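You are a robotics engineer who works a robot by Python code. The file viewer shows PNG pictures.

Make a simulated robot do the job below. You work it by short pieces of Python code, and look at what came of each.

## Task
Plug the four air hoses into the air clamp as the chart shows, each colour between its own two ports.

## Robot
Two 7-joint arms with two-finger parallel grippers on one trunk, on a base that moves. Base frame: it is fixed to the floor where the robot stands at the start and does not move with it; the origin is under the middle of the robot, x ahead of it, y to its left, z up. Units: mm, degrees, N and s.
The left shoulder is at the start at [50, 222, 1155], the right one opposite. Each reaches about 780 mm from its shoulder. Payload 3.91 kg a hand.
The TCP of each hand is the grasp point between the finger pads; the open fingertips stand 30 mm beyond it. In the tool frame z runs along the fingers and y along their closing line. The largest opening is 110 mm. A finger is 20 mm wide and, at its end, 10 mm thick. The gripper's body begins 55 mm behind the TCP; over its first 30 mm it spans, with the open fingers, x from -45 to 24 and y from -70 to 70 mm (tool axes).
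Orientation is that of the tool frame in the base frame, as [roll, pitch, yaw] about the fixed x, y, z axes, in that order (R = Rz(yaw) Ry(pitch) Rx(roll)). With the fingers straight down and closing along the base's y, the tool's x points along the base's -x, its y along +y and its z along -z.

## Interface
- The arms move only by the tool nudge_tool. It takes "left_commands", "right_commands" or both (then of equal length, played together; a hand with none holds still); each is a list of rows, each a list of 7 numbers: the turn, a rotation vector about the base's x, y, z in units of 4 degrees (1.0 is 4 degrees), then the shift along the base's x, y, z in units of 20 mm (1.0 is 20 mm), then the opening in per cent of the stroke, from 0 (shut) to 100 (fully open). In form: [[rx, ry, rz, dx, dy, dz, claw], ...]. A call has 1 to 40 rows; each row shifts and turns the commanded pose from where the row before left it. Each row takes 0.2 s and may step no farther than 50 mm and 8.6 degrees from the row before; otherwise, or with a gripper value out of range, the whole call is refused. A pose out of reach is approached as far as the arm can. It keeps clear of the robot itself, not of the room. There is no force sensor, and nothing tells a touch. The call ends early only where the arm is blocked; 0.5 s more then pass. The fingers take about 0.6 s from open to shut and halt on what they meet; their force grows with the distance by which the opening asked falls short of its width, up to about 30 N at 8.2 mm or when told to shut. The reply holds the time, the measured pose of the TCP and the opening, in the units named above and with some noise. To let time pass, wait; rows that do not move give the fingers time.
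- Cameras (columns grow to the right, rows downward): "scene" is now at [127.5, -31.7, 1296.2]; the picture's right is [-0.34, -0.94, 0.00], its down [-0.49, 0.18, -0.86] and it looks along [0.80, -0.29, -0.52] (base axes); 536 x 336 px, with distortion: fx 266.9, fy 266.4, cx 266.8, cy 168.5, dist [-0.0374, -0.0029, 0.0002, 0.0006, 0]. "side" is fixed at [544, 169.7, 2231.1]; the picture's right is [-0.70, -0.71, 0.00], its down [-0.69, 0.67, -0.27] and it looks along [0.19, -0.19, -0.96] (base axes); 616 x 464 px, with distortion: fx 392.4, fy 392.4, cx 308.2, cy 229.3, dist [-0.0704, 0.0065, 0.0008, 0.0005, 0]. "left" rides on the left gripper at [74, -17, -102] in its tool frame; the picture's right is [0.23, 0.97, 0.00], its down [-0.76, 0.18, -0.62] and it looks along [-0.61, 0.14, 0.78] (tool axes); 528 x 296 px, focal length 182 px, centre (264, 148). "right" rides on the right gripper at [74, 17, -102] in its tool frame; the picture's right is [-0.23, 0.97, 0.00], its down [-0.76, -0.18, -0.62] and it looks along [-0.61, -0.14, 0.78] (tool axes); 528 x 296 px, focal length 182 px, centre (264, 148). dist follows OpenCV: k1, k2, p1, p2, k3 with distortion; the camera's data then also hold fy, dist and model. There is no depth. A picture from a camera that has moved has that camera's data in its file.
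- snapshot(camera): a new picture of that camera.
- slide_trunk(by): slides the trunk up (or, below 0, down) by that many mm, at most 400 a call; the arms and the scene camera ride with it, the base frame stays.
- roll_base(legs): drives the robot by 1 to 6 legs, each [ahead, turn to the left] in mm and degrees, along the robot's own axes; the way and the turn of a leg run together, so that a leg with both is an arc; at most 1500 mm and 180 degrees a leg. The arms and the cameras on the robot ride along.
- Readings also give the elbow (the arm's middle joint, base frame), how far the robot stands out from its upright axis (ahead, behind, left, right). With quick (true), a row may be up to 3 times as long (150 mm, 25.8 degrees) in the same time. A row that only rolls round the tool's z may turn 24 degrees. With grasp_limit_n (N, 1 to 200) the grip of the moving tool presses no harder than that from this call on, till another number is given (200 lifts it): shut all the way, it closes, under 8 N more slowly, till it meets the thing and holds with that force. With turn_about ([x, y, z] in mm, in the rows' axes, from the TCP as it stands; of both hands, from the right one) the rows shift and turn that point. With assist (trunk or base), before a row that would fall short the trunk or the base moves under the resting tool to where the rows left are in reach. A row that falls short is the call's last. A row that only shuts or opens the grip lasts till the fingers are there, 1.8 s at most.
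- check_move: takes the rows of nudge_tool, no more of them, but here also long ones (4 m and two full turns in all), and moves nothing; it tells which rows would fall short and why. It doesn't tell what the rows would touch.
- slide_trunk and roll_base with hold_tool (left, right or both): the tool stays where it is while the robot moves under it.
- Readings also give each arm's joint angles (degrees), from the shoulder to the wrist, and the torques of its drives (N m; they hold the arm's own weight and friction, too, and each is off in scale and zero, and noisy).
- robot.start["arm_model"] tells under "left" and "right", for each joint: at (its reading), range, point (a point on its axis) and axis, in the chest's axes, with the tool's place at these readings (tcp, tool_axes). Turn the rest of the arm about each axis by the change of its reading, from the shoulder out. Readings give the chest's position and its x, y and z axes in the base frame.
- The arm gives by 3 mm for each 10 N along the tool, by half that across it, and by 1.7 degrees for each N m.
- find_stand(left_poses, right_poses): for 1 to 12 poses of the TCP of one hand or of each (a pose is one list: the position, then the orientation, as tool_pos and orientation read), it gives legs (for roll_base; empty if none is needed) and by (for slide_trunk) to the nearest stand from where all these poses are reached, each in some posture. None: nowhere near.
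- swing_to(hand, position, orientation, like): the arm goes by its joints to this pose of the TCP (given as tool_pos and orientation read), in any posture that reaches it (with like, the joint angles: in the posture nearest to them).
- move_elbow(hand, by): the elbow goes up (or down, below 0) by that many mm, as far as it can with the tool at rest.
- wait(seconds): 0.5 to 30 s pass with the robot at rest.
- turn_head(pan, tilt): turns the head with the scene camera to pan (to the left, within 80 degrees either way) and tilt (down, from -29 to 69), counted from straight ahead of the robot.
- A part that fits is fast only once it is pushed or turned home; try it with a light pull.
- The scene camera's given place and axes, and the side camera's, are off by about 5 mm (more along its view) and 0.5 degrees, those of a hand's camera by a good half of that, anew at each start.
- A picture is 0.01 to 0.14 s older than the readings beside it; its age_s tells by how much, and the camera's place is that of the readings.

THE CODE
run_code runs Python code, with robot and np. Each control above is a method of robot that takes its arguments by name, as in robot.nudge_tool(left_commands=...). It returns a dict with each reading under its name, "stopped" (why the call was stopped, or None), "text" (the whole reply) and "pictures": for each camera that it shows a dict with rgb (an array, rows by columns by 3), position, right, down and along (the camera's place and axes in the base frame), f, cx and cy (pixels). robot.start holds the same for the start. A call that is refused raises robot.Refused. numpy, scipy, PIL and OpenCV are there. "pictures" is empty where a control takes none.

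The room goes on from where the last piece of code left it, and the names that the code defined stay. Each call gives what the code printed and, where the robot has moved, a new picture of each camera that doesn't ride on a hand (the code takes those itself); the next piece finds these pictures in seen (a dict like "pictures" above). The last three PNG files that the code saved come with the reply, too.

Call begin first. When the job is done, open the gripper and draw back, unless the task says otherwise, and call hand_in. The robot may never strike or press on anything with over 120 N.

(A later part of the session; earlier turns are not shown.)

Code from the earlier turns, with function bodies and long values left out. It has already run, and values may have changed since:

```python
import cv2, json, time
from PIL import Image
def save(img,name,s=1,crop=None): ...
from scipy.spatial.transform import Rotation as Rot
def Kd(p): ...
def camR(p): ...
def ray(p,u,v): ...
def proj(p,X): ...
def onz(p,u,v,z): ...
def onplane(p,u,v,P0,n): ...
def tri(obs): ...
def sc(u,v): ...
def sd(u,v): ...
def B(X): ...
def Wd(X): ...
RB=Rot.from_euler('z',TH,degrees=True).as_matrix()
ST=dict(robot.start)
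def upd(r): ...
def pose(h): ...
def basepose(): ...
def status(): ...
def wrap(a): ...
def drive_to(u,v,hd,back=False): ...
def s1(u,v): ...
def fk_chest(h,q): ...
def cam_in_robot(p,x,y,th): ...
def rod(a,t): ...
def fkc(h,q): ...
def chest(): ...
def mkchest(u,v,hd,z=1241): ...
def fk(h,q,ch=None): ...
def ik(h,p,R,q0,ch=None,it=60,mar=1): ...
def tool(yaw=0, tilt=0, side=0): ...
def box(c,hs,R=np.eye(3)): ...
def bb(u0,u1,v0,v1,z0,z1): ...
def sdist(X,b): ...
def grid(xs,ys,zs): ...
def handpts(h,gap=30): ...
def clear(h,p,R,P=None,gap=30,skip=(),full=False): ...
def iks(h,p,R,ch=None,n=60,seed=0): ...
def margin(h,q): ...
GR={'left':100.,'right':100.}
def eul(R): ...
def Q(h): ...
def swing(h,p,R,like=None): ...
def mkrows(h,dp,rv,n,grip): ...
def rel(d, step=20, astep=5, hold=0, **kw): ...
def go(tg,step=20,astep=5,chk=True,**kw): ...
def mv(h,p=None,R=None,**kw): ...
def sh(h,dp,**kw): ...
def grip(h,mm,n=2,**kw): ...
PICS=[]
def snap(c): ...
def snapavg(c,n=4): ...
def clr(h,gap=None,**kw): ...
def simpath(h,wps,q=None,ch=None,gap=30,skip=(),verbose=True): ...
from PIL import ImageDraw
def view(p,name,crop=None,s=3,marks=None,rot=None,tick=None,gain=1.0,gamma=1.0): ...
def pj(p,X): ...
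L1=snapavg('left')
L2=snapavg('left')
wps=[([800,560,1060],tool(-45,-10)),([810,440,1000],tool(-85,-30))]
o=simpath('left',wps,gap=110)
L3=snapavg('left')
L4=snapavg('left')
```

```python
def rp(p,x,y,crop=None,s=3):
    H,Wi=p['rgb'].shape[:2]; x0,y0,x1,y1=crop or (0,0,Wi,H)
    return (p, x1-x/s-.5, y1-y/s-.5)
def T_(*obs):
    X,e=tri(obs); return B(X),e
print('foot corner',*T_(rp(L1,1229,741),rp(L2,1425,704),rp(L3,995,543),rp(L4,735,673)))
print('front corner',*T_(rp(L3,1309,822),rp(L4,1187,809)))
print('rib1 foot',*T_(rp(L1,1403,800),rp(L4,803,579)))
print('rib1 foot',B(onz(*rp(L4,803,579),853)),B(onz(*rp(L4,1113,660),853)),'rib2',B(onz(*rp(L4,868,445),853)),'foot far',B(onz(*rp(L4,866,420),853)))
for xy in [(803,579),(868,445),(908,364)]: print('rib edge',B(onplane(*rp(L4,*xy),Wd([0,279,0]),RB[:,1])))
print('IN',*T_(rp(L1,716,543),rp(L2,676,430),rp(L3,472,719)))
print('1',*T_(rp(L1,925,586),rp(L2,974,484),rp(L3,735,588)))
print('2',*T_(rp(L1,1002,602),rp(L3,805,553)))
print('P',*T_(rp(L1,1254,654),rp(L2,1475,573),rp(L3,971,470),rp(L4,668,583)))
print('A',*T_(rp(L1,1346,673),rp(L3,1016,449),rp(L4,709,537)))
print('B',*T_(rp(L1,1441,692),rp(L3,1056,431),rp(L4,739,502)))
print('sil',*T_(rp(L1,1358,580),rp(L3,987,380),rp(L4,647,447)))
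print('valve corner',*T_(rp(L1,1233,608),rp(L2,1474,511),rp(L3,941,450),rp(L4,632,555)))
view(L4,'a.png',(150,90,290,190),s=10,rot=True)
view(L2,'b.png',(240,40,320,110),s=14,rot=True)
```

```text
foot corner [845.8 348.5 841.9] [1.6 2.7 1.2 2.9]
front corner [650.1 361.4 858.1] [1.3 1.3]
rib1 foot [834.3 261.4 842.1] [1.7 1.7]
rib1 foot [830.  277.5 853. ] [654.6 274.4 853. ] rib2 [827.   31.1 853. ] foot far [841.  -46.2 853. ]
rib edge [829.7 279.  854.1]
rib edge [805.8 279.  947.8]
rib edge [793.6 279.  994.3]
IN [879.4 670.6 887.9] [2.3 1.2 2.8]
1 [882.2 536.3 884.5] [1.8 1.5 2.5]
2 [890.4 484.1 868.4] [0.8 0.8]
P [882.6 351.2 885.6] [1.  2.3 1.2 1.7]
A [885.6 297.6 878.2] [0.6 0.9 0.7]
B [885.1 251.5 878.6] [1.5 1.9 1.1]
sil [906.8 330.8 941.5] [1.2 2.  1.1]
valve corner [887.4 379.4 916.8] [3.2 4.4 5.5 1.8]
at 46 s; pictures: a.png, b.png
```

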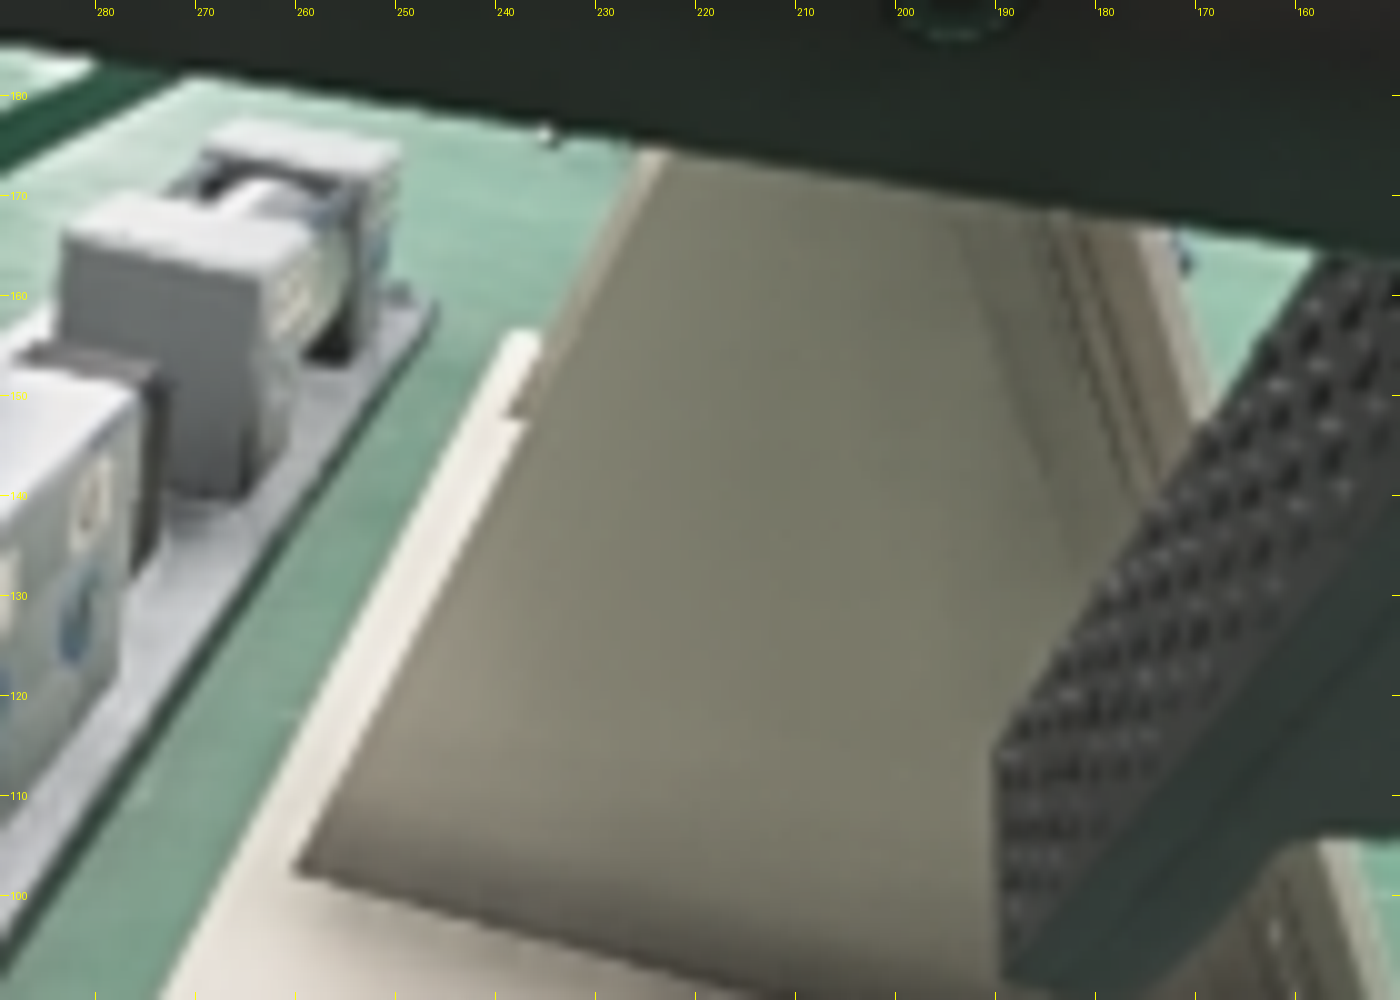

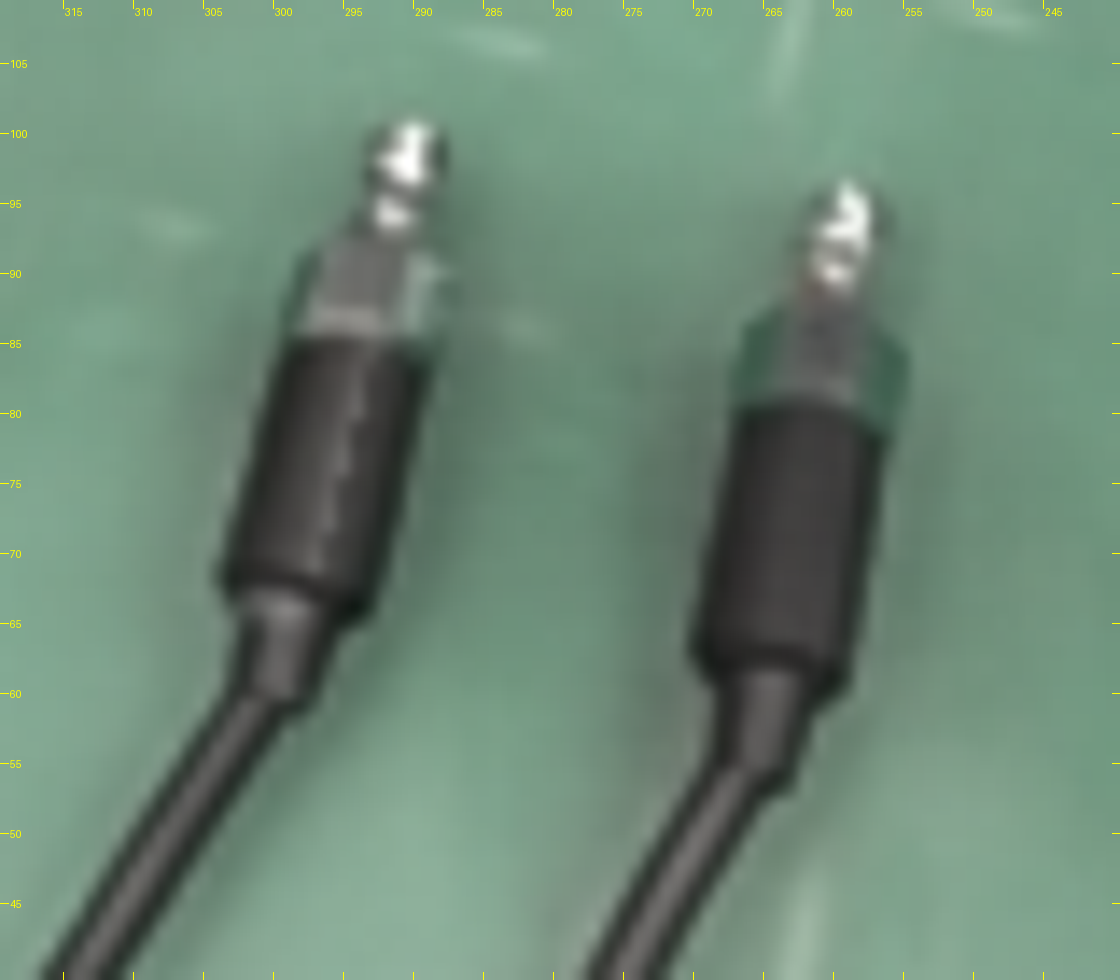

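```python
sv=np.array([np.sin(np.radians(30)),0,np.cos(np.radians(30))]); nv=np.array([-sv[2],0,sv[0]]); ev=np.array([0,1.,0])
def cardR(side,a):
    z=-side*ev*np.cos(np.radians(a))-sv*np.sin(np.radians(a)); x=side*ev*np.sin(np.radians(a))-sv*np.cos(np.radians(a))
    return np.array([x,np.cross(z,x),z]).T
RL=cardR(1,40)
ctop=np.array([809,362.,1115])-1.5*nv
pg=ctop-sv*90-ev*15
grip('left',50)
wps=[([790,470,1070],tool(-85,-35)),(pg-RL[:,2]*80,RL)]
o=simpath('left',wps+[(pg,RL)],gap=50)
for w in wps: mv('left',*w)
L5=snapavg('left'); status()
view(L5,'a.png',rot=True,marks=[pj(L5,pg),pj(L5,[ctop,ctop-300*sv]),pj(L5,[pg,pose('left')[0]])])
```

```text
left [ 790.  470. 1070.] ok True margin 43.6 (59.7, 'finger', 'card') [  95.5   40.7 -100.2   92.   116.4  -55.   -41.3]
left [ 791.   408.3 1080.8] ok True margin 21.0 (25.5, 'finger', 'card') [ 84.6  26.7 -90.9  66.4 143.  -71.9 -46.8]
left [ 765.3  347.  1036.3] ok True margin 21.5 (6.2, 'body', 'card') [ 80.5  20.8 -93.1  69.1 140.4 -62.  -45.1]
t 49.6 base [290.7 398.2  -1.3] chest [ 292.3  397.4 1241.5] trunk [-483.0, 0.0] out [609.0, 293.0, 398.0, 481.0]
left [ 791.2  407.4 1081.5] x [-0.384, 0.646, -0.66] z [-0.325, -0.763, -0.558] gap 50.5 elb [ 620.4  726.5 1213.3] q [83.9, 26.3, -90.0, 65.8, 142.0, -72.5, -46.4]
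right [ 666.7  195.1 1280.5] x [-1.0, 0.023, 0.002] z [-0.002, 0.005, -1.0] gap 110.2 elb [ 475.4  -16.4 1419. ] q [143.0, 42.7, -114.2, 101.2, 129.2, -97.1, 52.7]
at 50 s; pictures: scene, side, a.png
```

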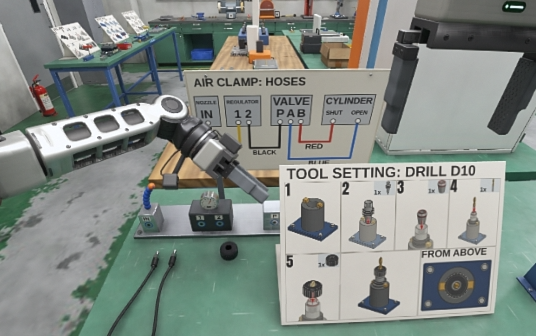

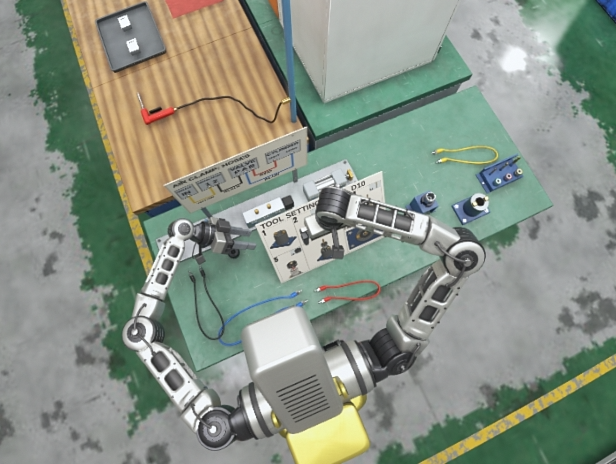

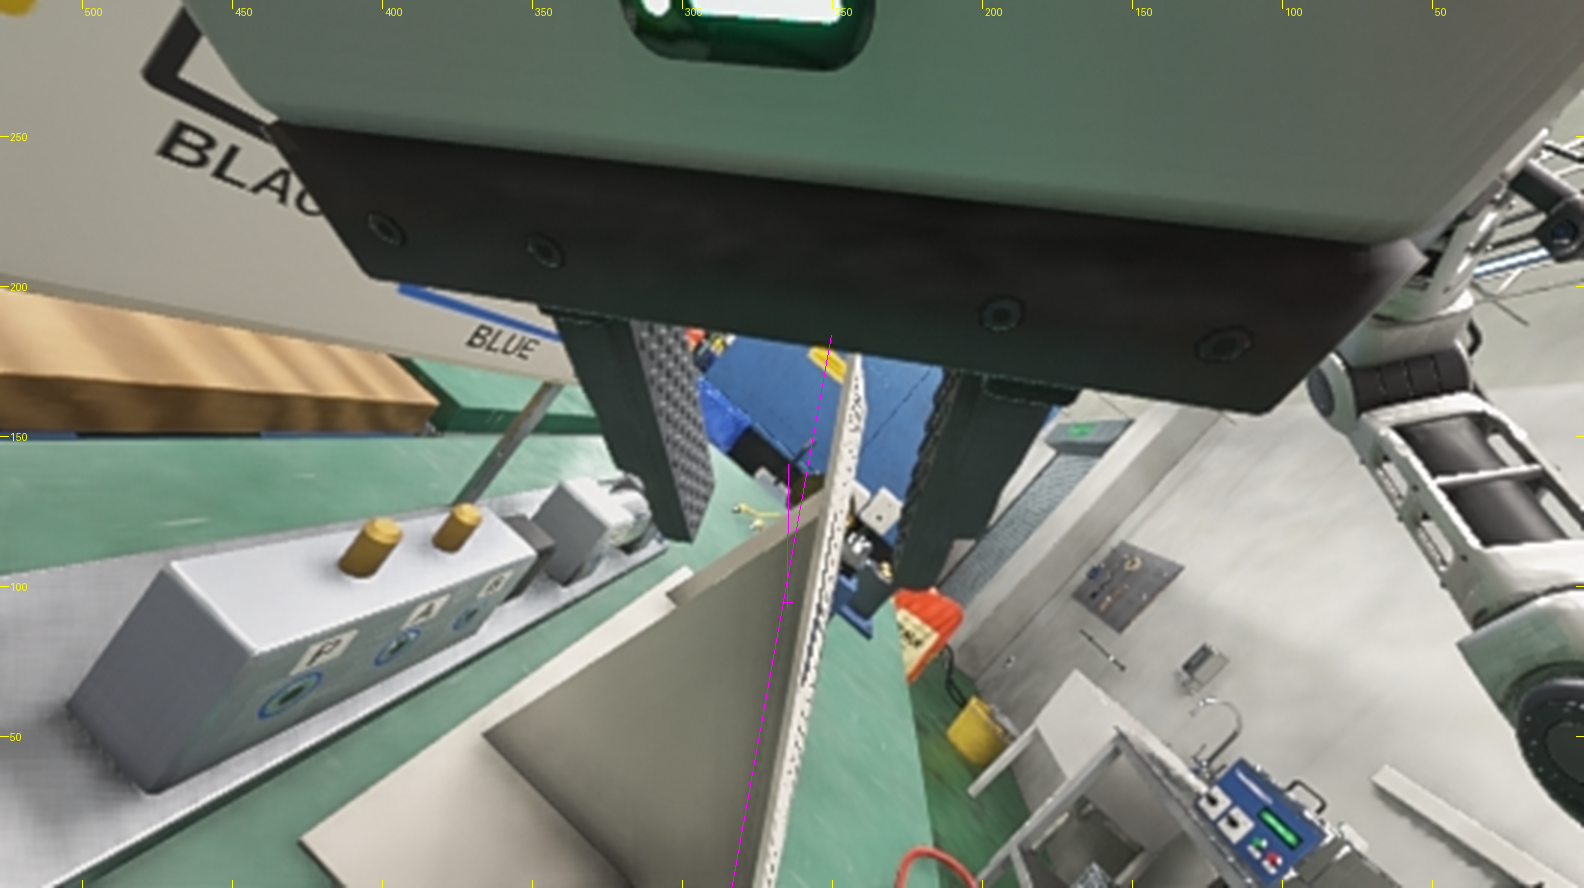

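```python
mv('left',[790,490,1090],tool(-70,-25)); grip('left',110)
CL=[L1,L2,L3,L4]
wps=[([790,490,1090],tool(-70,-25)),([800,520,1040],tool(-45,-20)),([790,560,1000],tool(-25,-25)),([800,600,960],tool(-20,-25)),([810,590,945],tool(0,-10)),
([800,560,960],tool(15,-20)),([790,520,1000],tool(25,-25)),([780,520,1060],tool(35,-15)),([780,560,1080],tool(10,-30)),([760,600,1020],tool(0,-35)),([790,640,980],tool(-10,-15,-20)),([790,600,1000],tool(0,-10,15)),
([780,580,1040],tool(0,5)),([740,560,1000],tool(0,-10)),([720,500,1000],tool(-15,-15)),([720,560,1100],tool(-20,-20)),([790,560,1100],tool(-10,0))]
o=simpath('left',wps,gap=110)
if all(x[0] and x[2][0]>20 for x in o):
    for w in wps:
        mv('left',*w); CL.append(snapavg('left',3))
    for p in CL:
        tp,tR=p['tool']; print(np.round((B(p['position'])-tp)@tR,1), np.round(np.degrees(Rot.from_matrix(tR.T@RB.T@camR(p)).as_rotvec()),2).tolist())
status()
```

```text
left [ 790.  490. 1090.] ok True margin 39.2 (90.3, 'finger', 'card') [ 105.9   40.  -107.8   96.8  108.5  -57.2  -17.2]
left [ 800.  520. 1040.] ok True margin 29.8 (52.2, 'finger', 'gauge') [ 106.9   38.8 -117.2   99.1   95.8  -52.5   14.2]
left [ 790.  560. 1000.] ok True margin 22.7 (54.9, 'finger', 'gauge') [ 106.    44.7 -124.3  108.    74.5  -45.8   46.7]
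left [800. 600. 960.] ok True margin 20.1 (44.3, 'finger', 'noz') [ 101.5   47.5 -126.9  103.9   69.9  -41.8   48.5]
left [810. 590. 945.] ok True margin 20.7 (47.3, 'finger', 'noz') [  98.6   36.  -124.1   89.5   88.8  -55.2   55.7]
left [800. 560. 960.] ok True margin 20.2 (50.7, 'finger', 'reg') [ 102.3   31.9 -126.8   99.2   73.1  -57.    91.1]
left [ 790.  520. 1000.] ok True margin 21.1 (53.8, 'finger', 'reg') [ 106.    24.8 -123.8  102.3   72.9  -67.   109. ]
left [ 780.  520. 1060.] ok True margin 25.0 (66.0, 'finger', 'gauge') [ 111.    27.4 -117.    98.7   91.4  -74.5  105. ]
left [ 780.  560. 1080.] ok True margin 24.8 (85.2, 'body', 'card') [ 117.3   39.4 -122.2  115.4   71.5  -66.4   91.4]
left [ 760.  600. 1020.] ok True margin 16.5 (108.2, 'finger', 'noztip') [ 112.1   50.7 -130.5  123.8   49.2  -57.    90.3]
left [790. 640. 980.] ok True margin 13.3 (69.8, 'body', 'noztip') [ 105.    55.3 -128.1   95.1  112.3  -42.2   19.9]
left [ 790.  600. 1000.] ok True margin 7.6 (72.1, 'body', 'noztip') [ 115.8   25.8 -139.4   96.7   94.5  -60.6   63.2]
left [ 780.  580. 1040.] ok True margin 10.1 (93.9, 'finger', 'noztip') [ 114.1   31.8 -129.5   87.5  117.2  -70.1   43.6]
left [ 740.  560. 1000.] ok True margin 9.1 (113.0, 'body', 'noztip') [ 118.6   32.8 -137.9  110.1   93.6  -50.1   70.7]
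left [ 720.  500. 1000.] ok True margin 9.6 (67.9, 'finger', 'card') [ 118.1   26.  -135.4  115.5   84.4  -45.9   73.3]
left [ 720.  560. 1100.] ok True margin 11.4 (77.2, 'finger', 'card') [ 134.9   43.8 -135.4  122.8   94.8  -52.1   51.9]
left [ 790.  560. 1100.] ok True margin 13.1 (108.8, 'finger', 'noztip') [ 122.6   28.8 -130.2   88.1  120.8  -70.7   35.1]
OFF left [ 800.8  521.9 1037.7] [800, 520, 1040] 0.6309321878796319
Traceback (most recent call last):
  File "code18", line 10, in <module>
    mv('left',*w); CL.append(snapavg('left',3))
    ~~^^^^^^^^^^^
RuntimeError: not reached
at 55 s; pictures: scene, side
```

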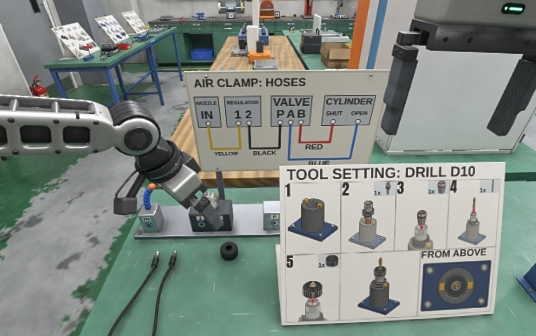

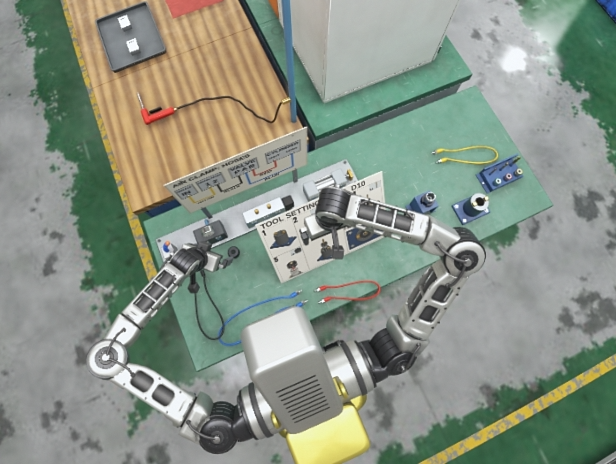

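```python
np.set_printoptions(precision=2)
A=[];Cc=[];F=[];Qs=[];Ch=[];Tq=[]
for i in range(10):
    upd(robot.wait(seconds=0.5)); p,R=pose('left'); A.append(np.r_[p,ST['left_orientation']]); F.append(fk('left',Q('left'))[0]);Qs.append(Q('left'));Ch.append(chest()[0]);Tq.append(ST['left_joint torques'])
    s=robot.snapshot(camera='left'); Cc.append(np.r_[B(s['pictures']['left']['position']),np.degrees(Rot.from_matrix(camR(s['pictures']['left'])).as_rotvec())])
print(s['text'])
for X in (A,Cc,F,Qs,Ch,Tq): print(np.mean(X,0),np.std(X,0))
print(np.array(A)); print(np.array(Cc))
for i in range(4):
    sh('left',[0,0,0]); print(pose('left')[0])
```

```text
taken
[ 800.5   521.94 1038.08  179.9    20.    115.1 ] [0.03 0.04 0.04 0.   0.   0.  ]
[ 712.56  583.21 1109.7   115.33   41.91   17.52] [0.03 0.03 0.   0.   0.   0.  ]
[ 799.14  521.14 1037.86] [0.01 0.03 0.  ]
[ 106.3    39.2  -116.9    99.2    95.1   -52.7    14.51] [0.   0.   0.   0.   0.   0.   0.03]
[ 291.48  396.31 1242.4 ] [0.01 0.03 0.  ]
[11.61 -0.48  5.6  -1.23 -0.08  0.34 -0.03] [0.09 0.14 0.09 0.08 0.02 0.02 0.02]
[[ 800.43  521.89 1038.    179.9    20.    115.1 ]
 [ 800.49  522.01 1038.    179.9    20.    115.1 ]
 [ 800.49  522.01 1038.1   179.9    20.    115.1 ]
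 [ 800.52  521.92 1038.1   179.9    20.    115.1 ]
 [ 800.52  521.92 1038.1   179.9    20.    115.1 ]
 [ 800.52  521.92 1038.1   179.9    20.    115.1 ]
 [ 800.52  521.92 1038.1   179.9    20.    115.1 ]
 [ 800.52  521.92 1038.1   179.9    20.    115.1 ]
 [ 800.52  521.92 1038.1   179.9    20.    115.1 ]
 [ 800.52  521.92 1038.1   179.9    20.    115.1 ]]
[[ 712.58  583.12 1109.7   115.33   41.91   17.52]
 [ 712.54  583.21 1109.7   115.33   41.91   17.52]
 [ 712.64  583.25 1109.7   115.33   41.92   17.52]
 [ 712.54  583.21 1109.7   115.33   41.91   17.52]
 [ 712.54  583.21 1109.7   115.33   41.91   17.52]
 [ 712.54  583.21 1109.7   115.33   41.91   17.52]
 [ 712.54  583.21 1109.7   115.33   41.91   17.52]
 [ 712.54  583.21 1109.7   115.33   41.91   17.52]
 [ 712.54  583.21 1109.7   115.33   41.91   17.52]
 [ 712.54  583.21 1109.7   115.33   41.91   17.52]]
[ 800.52  521.92 1038.1 ]
[ 800.52  521.92 1038.1 ]
[ 800.52  521.92 1038.1 ]
[ 800.52  521.92 1038.1 ]
at 61 s; pictures: scene, side
```

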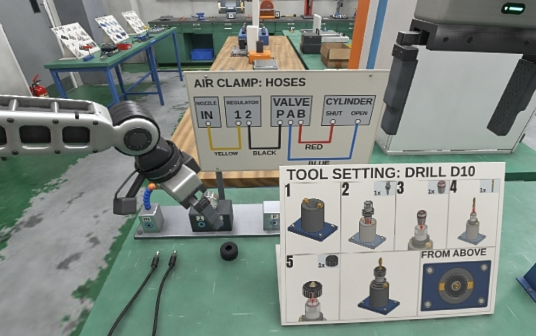

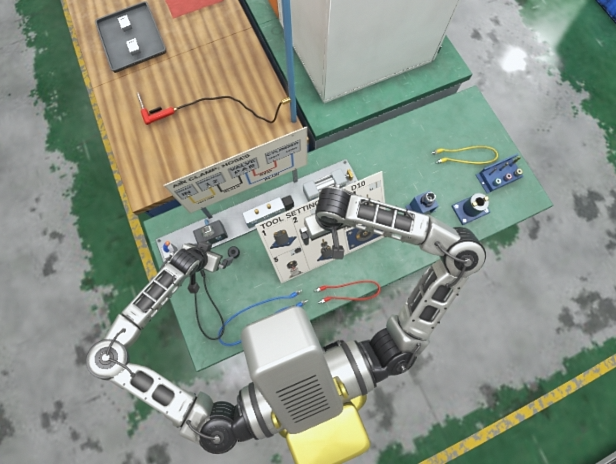

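```python
src3=r'''
ACC={};RES={};OFFS={}
def reset(h):
    p,R=pose(h); ACC[h]=[p.copy(),R.copy()]; RES[h]=[np.zeros(6)]; OFFS[h]=np.zeros(6)
def cmd(h):
    o=OFFS[h]; return ACC[h][0]+o[:3], Rot.from_rotvec(o[3:]).as_matrix()@ACC[h][1]
def resid(h):
    p,R=pose(h); return np.r_[p-ACC[h][0],Rot.from_matrix(R@ACC[h][1].T).as_rotvec()]
def sync(h,last=30): OFFS[h]=np.mean(RES[h][-last:],0)
def dev(h):
    r=resid(h)-OFFS[h]; return np.r_[r[:3],np.degrees(r[3:])]
def rel(d,step=20,astep=5,hold=0,free=True,**kw):
    n=1
    for h,(dp,rv) in d.items():
        n=max(n,int(np.ceil(np.linalg.norm(dp)/step)),int(np.ceil(np.degrees(np.linalg.norm(rv))/astep)))
    rows={h:mkrows(h,np.array(dp,float),np.array(rv,float),n,GR[h])+[[0,0,0,0,0,0,GR[h]]]*hold for h,(dp,rv) in d.items()}
    for i in range(0,n+hold,40):
        r=upd(robot.nudge_tool(**{h+'_commands':rows[h][i:i+40] for h in rows},**kw))
        if r.get('stopped'):
            print(r['text'][:600])
            for h in d: reset(h)
            raise RuntimeError('stopped')
    for h,(dp,rv) in d.items():
        ACC[h][0]=ACC[h][0]+dp; ACC[h][1]=Rot.from_rotvec(rv).as_matrix()@ACC[h][1]
        e=dev(h)
        if free:
            if np.linalg.norm(e[:3])>5 or np.linalg.norm(e[3:])>2:
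                print('OFF',h,e,r['text'][:300]); raise RuntimeError('not reached')
            if np.linalg.norm(dp)>3 or np.linalg.norm(rv)>0.02: RES[h].append(resid(h))
    return r
def go(tg,step=20,astep=5,**kw):
    d={}
    for h,(p,R) in tg.items():
        p0,R0=cmd(h); p=p0 if p is None else np.array(p,float); R=R0 if R is None else R
        d[h]=(p-p0,Rot.from_matrix(R@R0.T).as_rotvec())
    return rel(d,step,astep,**kw)
def snapavg(c,n=3):
    ps=[robot.snapshot(camera=c)['pictures'][c] for i in range(n)]; p=dict(ps[-1]); p['cam']=c
    p['rgb']=np.clip(np.mean([q['rgb'].astype(float) for q in ps],0)+.5,0,255).astype(np.uint8)
    if c in('left','right'):
        p['tool']=pose(c); p['acc']=(ACC[c][0].copy(),ACC[c][1].copy()); p['cmd']=cmd(c); p['gap']=ST[c+'_finger_gap']; p['q']=Q(c)
    p['id']=len(PICS); PICS.append(p); return p
def base_moved():
    for h in('left','right'): reset(h)
'''
exec(src3); base_moved()
CL=[]
for w in [([800,520,1040],tool(-45,-20))]+wps[2:]+wps[:1]:
    mv('left',*w,hold=1); CL.append(snapavg('left',3)); print(dev('left'))
for p in CL[:6]:
    tp,tR=p['tool']; print((B(p['position'])-tp)@tR, np.degrees(Rot.from_matrix(tR.T@RB.T@camR(p)).as_rotvec()))
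status()
```

```text
[-1.2  -0.95  0.8   0.07 -0.07  0.33]
[-1.98 -0.91  0.4  -0.25  0.11  0.27]
[-2.1  -1.15  1.1  -0.14  0.16 -0.08]
[-0.55 -2.57  0.3  -0.1   0.3  -0.12]
[-0.51 -2.55  0.7  -0.16 -0.15  0.13]
[-1.17 -2.81  0.6   0.08 -0.18 -0.1 ]
[ 1.12 -0.96  1.9   0.04 -0.22 -0.23]
[ 0.23 -0.9   0.7  -0.17 -0.03 -0.  ]
[-1.36 -1.32 -0.1  -0.16  0.3  -0.01]
[-0.87 -1.97 -0.3  -0.25 -0.    0.1 ]
[-2.91 -0.44  1.5  -0.22 -0.13 -0.12]
[-1.24 -0.98  1.    0.    0.2  -0.1 ]
[-0.12 -1.57  0.1  -0.   -0.   -0.1 ]
[-1.25  0.04  3.1   0.09 -0.03  0.03]
[-1.59 -0.84  1.5   0.03  0.09 -0.1 ]
[-0.6  -1.79  2.2   0.1  -0.02  0.  ]
[-0.09 -2.67 -0.2   0.13  0.24  0.12]
[  72.87  -17.55 -103.39] [-32.52 -25.73  73.8 ]
[  74.55  -17.54 -102.53] [-32.53 -25.81  74.02]
[  73.56  -16.55 -101.89] [-32.57 -25.73  73.75]
[  74.57  -16.08 -102.81] [-32.61 -25.7   73.69]
[  74.09  -16.66 -102.66] [-32.43 -25.59  73.77]
[  73.04  -16.52 -103.66] [-32.44 -25.73  73.74]
t 87.2 base [290.69 398.17  -1.3 ] chest [ 290.94  397.51 1242.7 ] trunk [-483.0, 0.0] out [564.0, 293.0, 468.0, 482.0]
left [ 789.91  487.33 1089.8 ] x [-0.313, 0.852, -0.419] z [0.142, -0.395, -0.908] gap 109.9 elb [ 588.61  789.72 1289.4 ] q [102.1, 40.4, -102.6, 96.6, 105.4, -60.4, -15.7]
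right [ 666.98  195.32 1280.4 ] x [-1.0, 0.023, 0.002] z [-0.002, 0.004, -1.0] gap 110.2 elb [ 478.17  -18.42 1422.3 ] q [143.0, 42.7, -114.3, 101.4, 129.1, -97.0, 52.8]
at 87 s; pictures: scene, side
```

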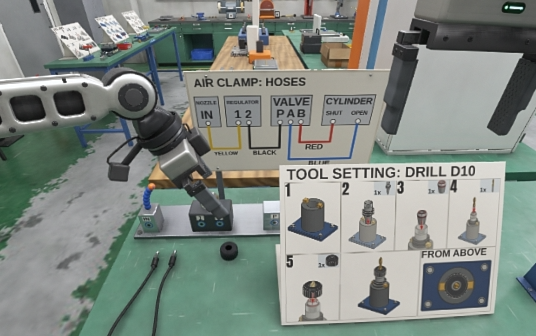

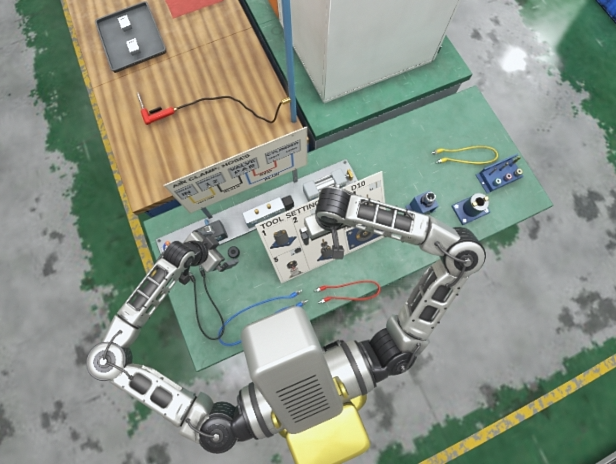

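```python
sync('left'); print(OFFS['left'][:3],np.degrees(OFFS['left'][3:]))
o=OFFS['left']; X=[];Y=[]
for p in CL:
    tp=p['acc'][0]+o[:3]; tR=Rot.from_rotvec(o[3:]).as_matrix()@p['acc'][1]
    X.append(np.r_[(B(p['position'])-tp)@tR, np.degrees(Rot.from_matrix(tR.T@RB.T@camR(p)).as_rotvec())])
    tp,tR=p['tool']; Y.append(np.r_[(B(p['position'])-tp)@tR, np.degrees(Rot.from_matrix(tR.T@RB.T@camR(p)).as_rotvec())])
print(np.array(X)); print(np.mean(X,0),np.std(X,0)); print(np.mean(Y,0),np.std(Y,0))
ims=[p['rgb'][::-1,::-1][100:] for p in CL[:16]]
save(np.vstack([np.hstack(ims[i*3:i*3+3]) for i in range(5)]),'a.png')
```

```text
[-0.88 -1.38  0.85] [-0.06  0.04 -0.02]
[[  73.27  -18.31 -103.45  -32.78  -25.46   73.62]
 [  75.74  -17.93 -102.63  -32.54  -25.74   73.66]
 [  74.42  -16.51 -102.78  -32.4   -25.74   73.74]
 [  73.89  -17.05 -102.56  -32.37  -25.55   73.82]
 [  74.31  -17.99 -102.32  -32.49  -25.7    73.53]
 [  74.42  -17.58 -103.47  -32.59  -25.98   73.76]
 [  72.84  -16.   -103.51  -32.4   -26.08   73.93]
 [  75.13  -18.29 -103.57  -32.44  -25.85   73.58]
 [  73.3   -18.37 -103.27  -32.19  -25.69   73.64]
 [  73.73  -17.03 -101.05  -32.43  -26.01   73.64]
 [  75.43  -15.38 -101.53  -32.53  -26.02   73.72]
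 [  73.14  -16.87 -104.01  -32.59  -25.56   73.81]
 [  72.96  -17.79 -104.12  -32.56  -25.86   73.9 ]
 [  73.2   -15.62 -104.39  -32.61  -25.82   73.78]
 [  71.97  -17.36 -104.52  -32.6   -25.75   73.86]
 [  74.8   -17.36 -103.39  -32.65  -25.59   73.84]
 [  72.79  -17.58 -101.59  -32.35  -25.48   73.58]]
[  73.84  -17.24 -103.07  -32.5   -25.76   73.73] [1.01 0.89 0.98 0.13 0.19 0.12]
[  73.69  -17.12 -102.99  -32.51  -25.76   73.77] [1.02 0.78 0.94 0.08 0.08 0.08]
at 87 s; pictures: a.png
```

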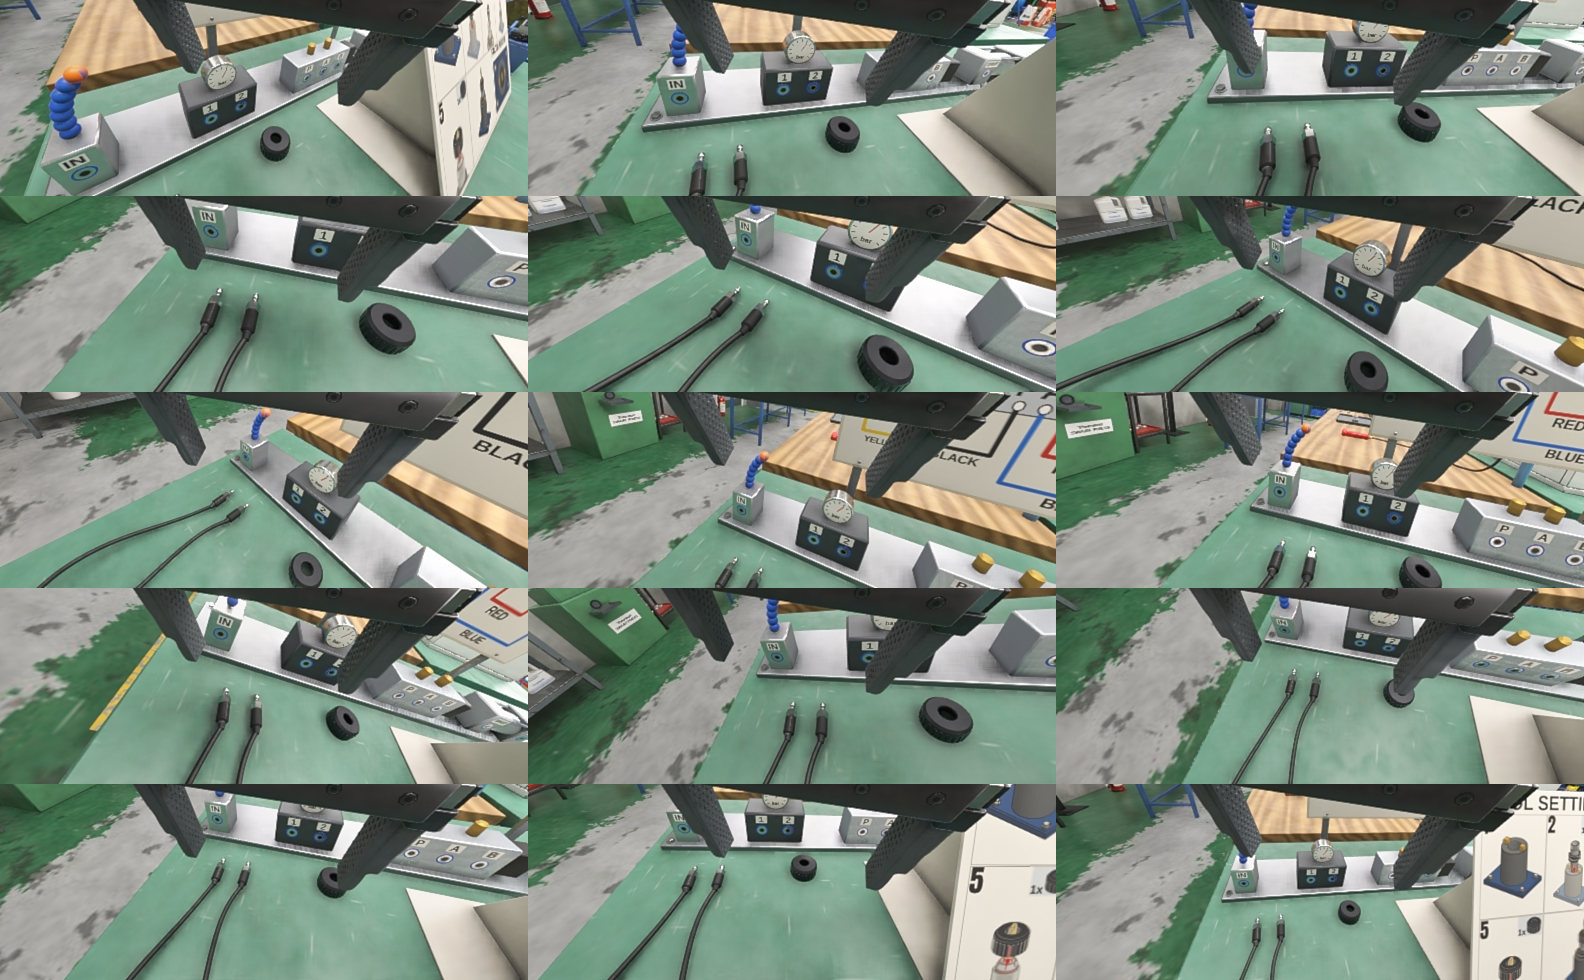

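```python
src4=r'''
from scipy.sparse import lil_matrix
MOUNT0={}
def nominal(h):
    s=-1 if h=='left' else 1
    return None
def gmask(h):
    m=np.full((296,528),255,np.uint8)
    poly=np.array([[55,296],[0,296],[0,262],[50,215],[45,190],[70,148],[100,145],[140,104],[160,100],[178,86],[193,89],[193,118],[162,160],[338,188],[318,140],[332,119],[343,122],[400,196],[440,255],[470,296]],np.int32)
    if h=='right': poly[:,0]=527-poly[:,0]
    cv2.fillPoly(m,[poly],0); return cv2.erode(m,np.ones((7,7),np.uint8))
sift=cv2.SIFT_create(contrastThreshold=0.015,enable_precise_upscale=True)
def feats(p):
    if 'kp' not in p:
        g=cv2.cvtColor(p['rgb'],cv2.COLOR_RGB2GRAY); g=cv2.resize(g,None,fx=2,fy=2,interpolation=cv2.INTER_CUBIC)
        m=cv2.resize(gmask(p['cam']),None,fx=2,fy=2,interpolation=cv2.INTER_NEAREST) if p['cam'] in('left','right') else None
        k,d=sift.detectAndCompute(g,m); keep=[i for i,x in enumerate(k) if x.size<24]
        d=d[keep]; d=np.sqrt(d/d.sum(1,keepdims=True))
        p['kp']=np.array([k[i].pt for i in keep])/2-.25; p['des']=d
    return p['kp'],p['des']
def rays(p,uv):
    K,d=Kd(p); n=cv2.undistortPoints(np.array(uv,float)[:,None,:],K,d)[:,0]
    r=np.c_[n,np.ones(len(n))]@camR(p).T; return r/np.linalg.norm(r,axis=1,keepdims=True)
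def tracks(P,gate=0.03,minlen=3,dmax=0.42):
    par={}
    def find(a):
        while par.setdefault(a,a)!=a: a=par[a]
        return a
    Rr=[rays(p,feats(p)[0]) for p in P]
    for i in range(len(P)):
        for j in range(i+1,len(P)):
            t=P[j]['position']-P[i]['position']; t=t/np.linalg.norm(t)
            n=np.cross(t,Rr[i]); n/=np.linalg.norm(n,axis=1,keepdims=True)
            E=np.abs(n@Rr[j].T); D=np.sqrt(np.maximum(2-2*P[i]['des']@P[j]['des'].T,0))
            D[E>gate]=9; D[(Rr[i]@t)[:,None]<(Rr[j]@t)[None,:]-0.02]=9
            o=np.argsort(D,1)[:,:2]; bk=D.argmin(0)
            for a in range(len(D)):
                b=o[a,0]
                if D[a,b]<dmax and D[a,b]<0.75*D[a,o[a,1]] and bk[b]==a:
                    ka=(i,tuple(np.round(P[i]['kp'][a],2))); kb=(j,tuple(np.round(P[j]['kp'][b],2)))
                    par[find(ka)]=find(kb)
    G={}
    for k in list(par): G.setdefault(find(k),[]).append(k)
    return [[(i,*uv) for i,uv in g] for g in G.values() if len(g)>=minlen and len({i for i,_ in g})==len(g)]
'''
exec(src4)
TL=tracks(CL); print(len(TL),np.bincount([len(t) for t in TL]))
good=[]
for t in TL:
    X,e=tri([(CL[i],u,v) for i,u,v in t]); er=np.array([np.linalg.norm(proj(CL[i],X)[0]-[u,v]) for i,u,v in t])
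    dist=min(np.linalg.norm(X-CL[i]['position']) for i,u,v in t)
    if er.max()<8 and 60<dist<6000: good.append((t,X,er))
print(len(good),np.median(np.concatenate([g[2] for g in good])))
view(CL[8],'a.png',rot=True,marks=[[u,v] for g in good for i,u,v in g[0] if i==8])
view(CL[3],'b.png',(170,120,340,190),s=10,rot=True)
```

```text
1043 [  0   0   0 453 244 110  85  57  37  25  15  10   2   3   2]
900 0.8798071755254605
at 87 s; pictures: a.png, b.png
```

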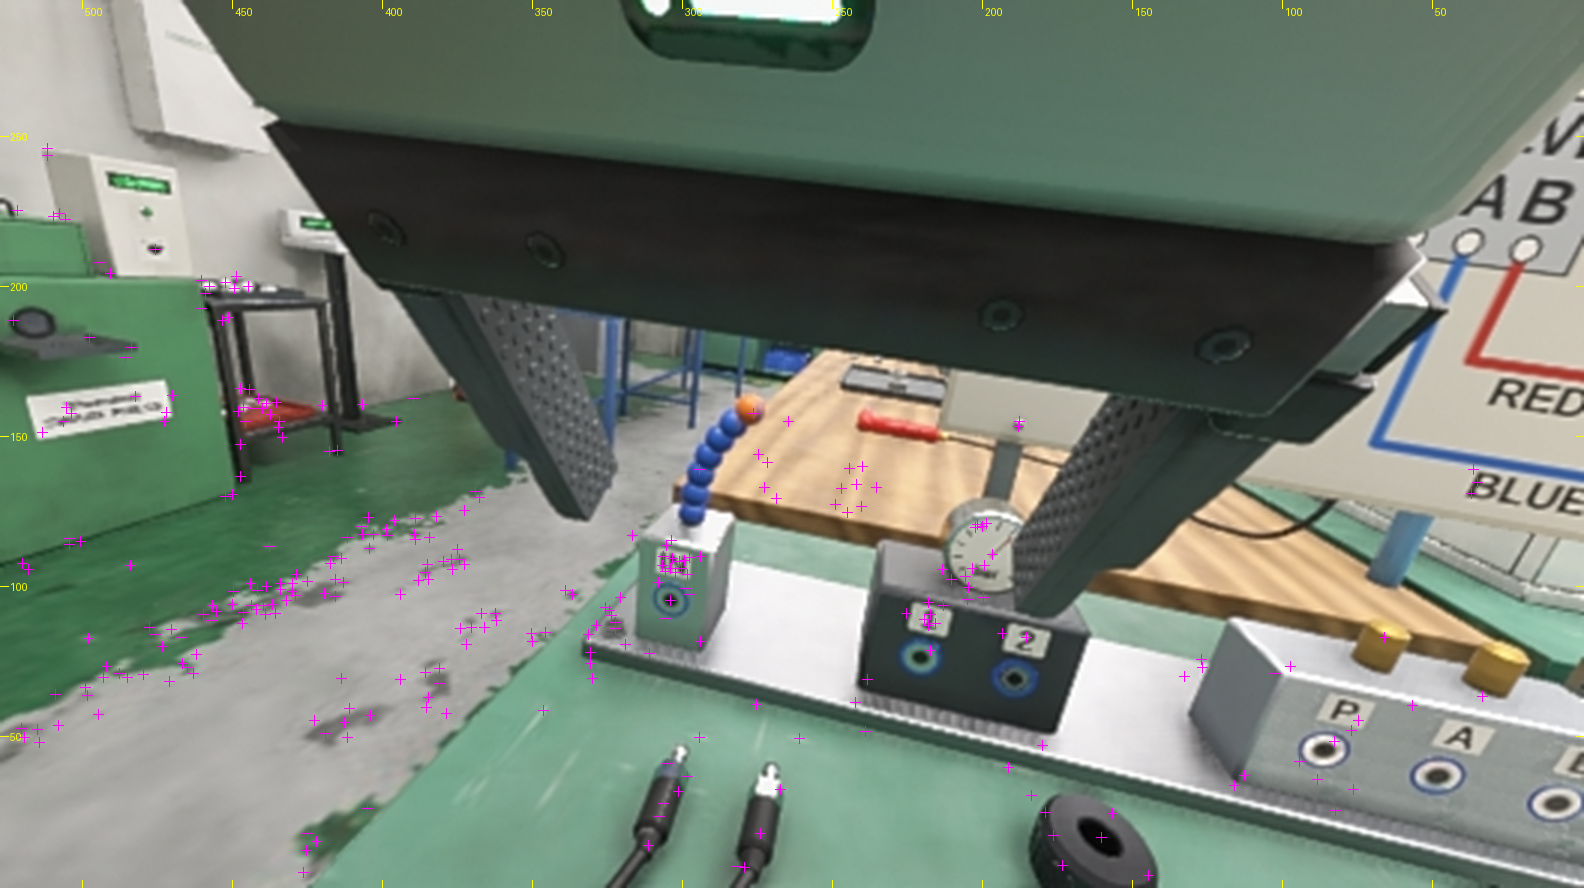

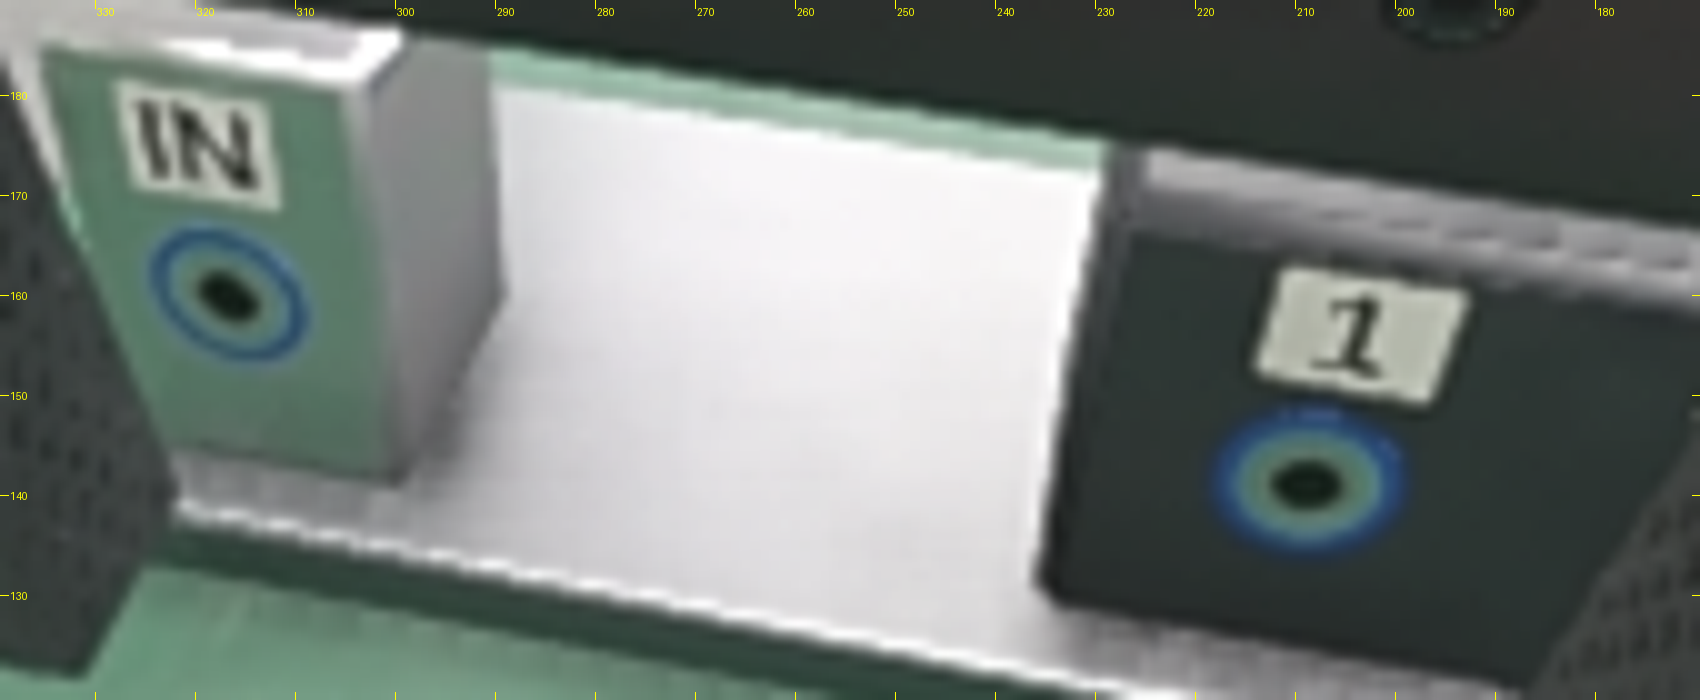

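```python
src5=r'''
import scipy.sparse as sp, scipy.sparse.linalg as spl
def relmount(P):
    t=np.mean([(B(p['position'])-p['tool'][0])@p['tool'][1] for p in P],0)
    R=Rot.from_matrix([p['tool'][1].T@RB.T@camR(p) for p in P]).mean().as_matrix(); return t,R
def toolmeas(p):
    # mean of the reading and of the pose that the picture's data imply
    t,R=MOUNT0[p['cam']]; R2=RB.T@camR(p)@R.T; R1=p['tool'][1]
    Rm=Rot.from_matrix([R1,R2]).mean().as_matrix()
    return (p['tool'][0]+B(p['position'])-Rm@t)/2,Rm
def prj_cam(Xc,intr):
    x=Xc[:,:2]/Xc[:,2:3]; r2=(x**2).sum(1,keepdims=True)
    return x*(1+intr[3]*r2+intr[4]*r2**2)*intr[0]+intr[1:3]
def ba(P,TR,X0,m0,intr0,free_intr=(1,1,1,1,0),iters=15,sig=0.25,wts=None,fixmount=False,sp_=0.55,sr_=0.07):
    ci=np.array([i for t in TR for i,u,v in t]); pi=np.array([k for k,t in enumerate(TR) for _ in t]); uv=np.array([[u,v] for t in TR for i,u,v in t])
    w0=np.ones(len(ci)) if wts is None else np.array(wts)[pi]
    TM=[toolmeas(p) for p in P]; tp=np.array([t[0] for t in TM]); tR=np.array([t[1] for t in TM]); n=len(P)
    g=np.r_[np.zeros(6),intr0]; c=np.zeros((n,6)); X=np.array(X0,float)
    def f(g,c,X):
        Rt=Rot.from_rotvec(np.radians(c[:,3:])).as_matrix()@tR; Rm=m0[1]@Rot.from_rotvec(np.radians(g[3:6])).as_matrix()
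        Rc=Rt@Rm; pc=tp+c[:,:3]+Rt@(m0[0]+g[:3])
        return prj_cam(np.einsum('nij,ni->nj',Rc[ci],X[pi]-pc[ci]),g[6:])-uv
    N=11+6*n+3*len(X); m=len(ci); rows=np.arange(2*m)
    pw=np.r_[[1e3 if fixmount else 1/5]*3,[1e3 if fixmount else 1/1.]*3,[1e-2 if a else 1e4 for a in free_intr],np.tile([1/sp_]*3+[1/sr_]*3,n),np.full(3*len(X),1e-4)]
    x0=np.r_[g,c.ravel(),X.ravel()]
    for it in range(iters):
        r=f(g,c,X); e=np.linalg.norm(r,axis=1); s=sig*max(1,8*0.6**it); w=np.repeat(w0/np.sqrt(1+(e/s/1.5)**2),2)/sig
        I=[];Jx=[];V=[]
        for k in range(11):
            d=g.copy(); d[k]+=1e-5; I.append(rows);Jx.append(np.full(2*m,k));V.append(((f(d,c,X)-r)/1e-5).ravel()*w)
        for k in range(6):
            d=c.copy(); d[:,k]+=1e-4; I.append(rows);Jx.append(np.repeat(11+6*ci+k,2));V.append(((f(g,d,X)-r)/1e-4).ravel()*w)
        for k in range(3):
            d=X.copy(); d[:,k]+=1e-3; I.append(rows);Jx.append(np.repeat(11+6*n+3*pi+k,2));V.append(((f(g,c,d)-r)/1e-3).ravel()*w)
        J=sp.csr_matrix((np.concatenate(V),(np.concatenate(I),np.concatenate(Jx))),shape=(2*m,N))
        x=np.r_[g,c.ravel(),X.ravel()]
        H=(J.T@J+sp.diags(pw**2)).tocsc(); b=J.T@(r.ravel()*w)+pw**2*(x-x0)
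        lu=spl.splu(H); x=x-lu.solve(b)
        g=x[:11];c=x[11:11+6*n].reshape(n,6);X=x[11+6*n:].reshape(-1,3)
    r=f(g,c,X); e=np.linalg.norm(r,axis=1)
    sd_=np.sqrt(np.diag(lu.solve(np.eye(N,11))[:11]))
    print('median err',np.median(e),'g',np.round(g,4).tolist(),'sd',np.round(sd_,3).tolist(),'pose rms',c.std(0))
    mount=(m0[0]+g[:3],m0[1]@Rot.from_rotvec(np.radians(g[3:6])).as_matrix())
    tools=[(tp[i]+c[i,:3],Rot.from_rotvec(np.radians(c[i,3:])).as_matrix()@tR[i]) for i in range(n)]
    return dict(mount=mount,intr=g[6:],tools=tools,X=X,e=e,pi=pi,ci=ci,c=c)
'''
exec(src5)
MOUNT0['left']=relmount(CL)
t0=time.time()
BL=ba(CL,[g[0] for g in good],[B(g[1]) for g in good],MOUNT0['left'],np.array([182,264,148,0,0.]),free_intr=(1,1,1,1,1))
BL=ba(CL,[g[0] for g in good],[B(g[1]) for g in good],MOUNT0['left'],np.array([182,264,148,0,0.]),free_intr=(1,1,1,0,0))
print(time.time()-t0,BL['mount'][0])
print(BL['c'])
print(np.array([BL['tools'][i][0]-p['acc'][0]-OFFS['left'][:3] for i,p in enumerate(CL)]))
```

```text
median err 0.1748159661448987 g [-2.4983, 2.3023, 2.6481, -0.3087, -0.266, 0.0972, 181.8724, 263.3986, 147.6353, 0.0003, -0.0002] sd [0.432, 0.386, 0.704, 0.054, 0.073, 0.055, 0.13, 0.107, 0.116, 0.001, 0.0] pose rms [0.39 0.21 0.42 0.06 0.07 0.09]
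median err 0.17489878992243713 g [-2.4607, 2.3093, 2.6315, -0.3081, -0.2633, 0.0958, 181.9355, 263.4078, 147.6401, -0.0, -0.0001] sd [0.431, 0.385, 0.704, 0.052, 0.072, 0.055, 0.118, 0.102, 0.115, 0.0, 0.0] pose rms [0.39 0.21 0.42 0.06 0.07 0.09]
7.908774137496948 [  71.23  -14.81 -100.35]
[[-0.09  0.25 -0.26 -0.04  0.07  0.05]
 [ 0.25 -0.17  0.95  0.12 -0.07 -0.19]
 [ 0.04  0.16 -0.35 -0.11  0.07  0.08]
 [-0.59  0.25 -0.04 -0.09 -0.22 -0.22]
 [-0.15  0.02 -0.02 -0.01  0.03  0.06]
 [ 0.39  0.11 -0.24  0.06  0.04 -0.01]
 [-0.55 -0.26 -0.33 -0.06  0.04  0.08]
 [ 0.11 -0.28  0.09  0.06 -0.01 -0.07]
 [ 0.06  0.29  0.12 -0.08 -0.   -0.  ]
 [-0.13  0.23  0.21  0.03  0.02 -0.07]
 [ 1.   -0.2   0.25  0.03 -0.    0.04]
 [-0.49  0.12 -0.04  0.04  0.05  0.03]
 [-0.37 -0.11  0.67  0.02 -0.03  0.16]
 [ 0.17 -0.39 -0.8   0.05 -0.03 -0.01]
 [ 0.06 -0.04  0.01  0.03 -0.01  0.04]
 [ 0.47 -0.17 -0.58 -0.05  0.08 -0.01]
 [-0.18  0.18  0.36 -0.03 -0.03  0.02]]
[[-0.33  0.31  0.01]
 [-1.21  0.17  0.12]
 [-0.8   0.58 -0.56]
 [-0.67 -0.35 -0.74]
 [-0.03 -0.96 -0.47]
 [ 0.11 -1.01 -0.08]
 [ 0.72  0.47  0.71]
 [ 0.04 -0.79 -0.06]
 [-0.19 -0.4  -0.4 ]
 [ 0.13 -0.47 -1.15]
 [-0.59  1.14  0.06]
 [-0.46  0.54  0.47]
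 [ 0.34 -0.59  0.97]
 [ 0.29  1.11  1.13]
 [ 0.17 -0.06  1.34]
 [ 0.07 -0.22  0.31]
 [ 0.28 -1.02 -0.87]]
at 87 s; pictures: none, as the robot has not moved
```

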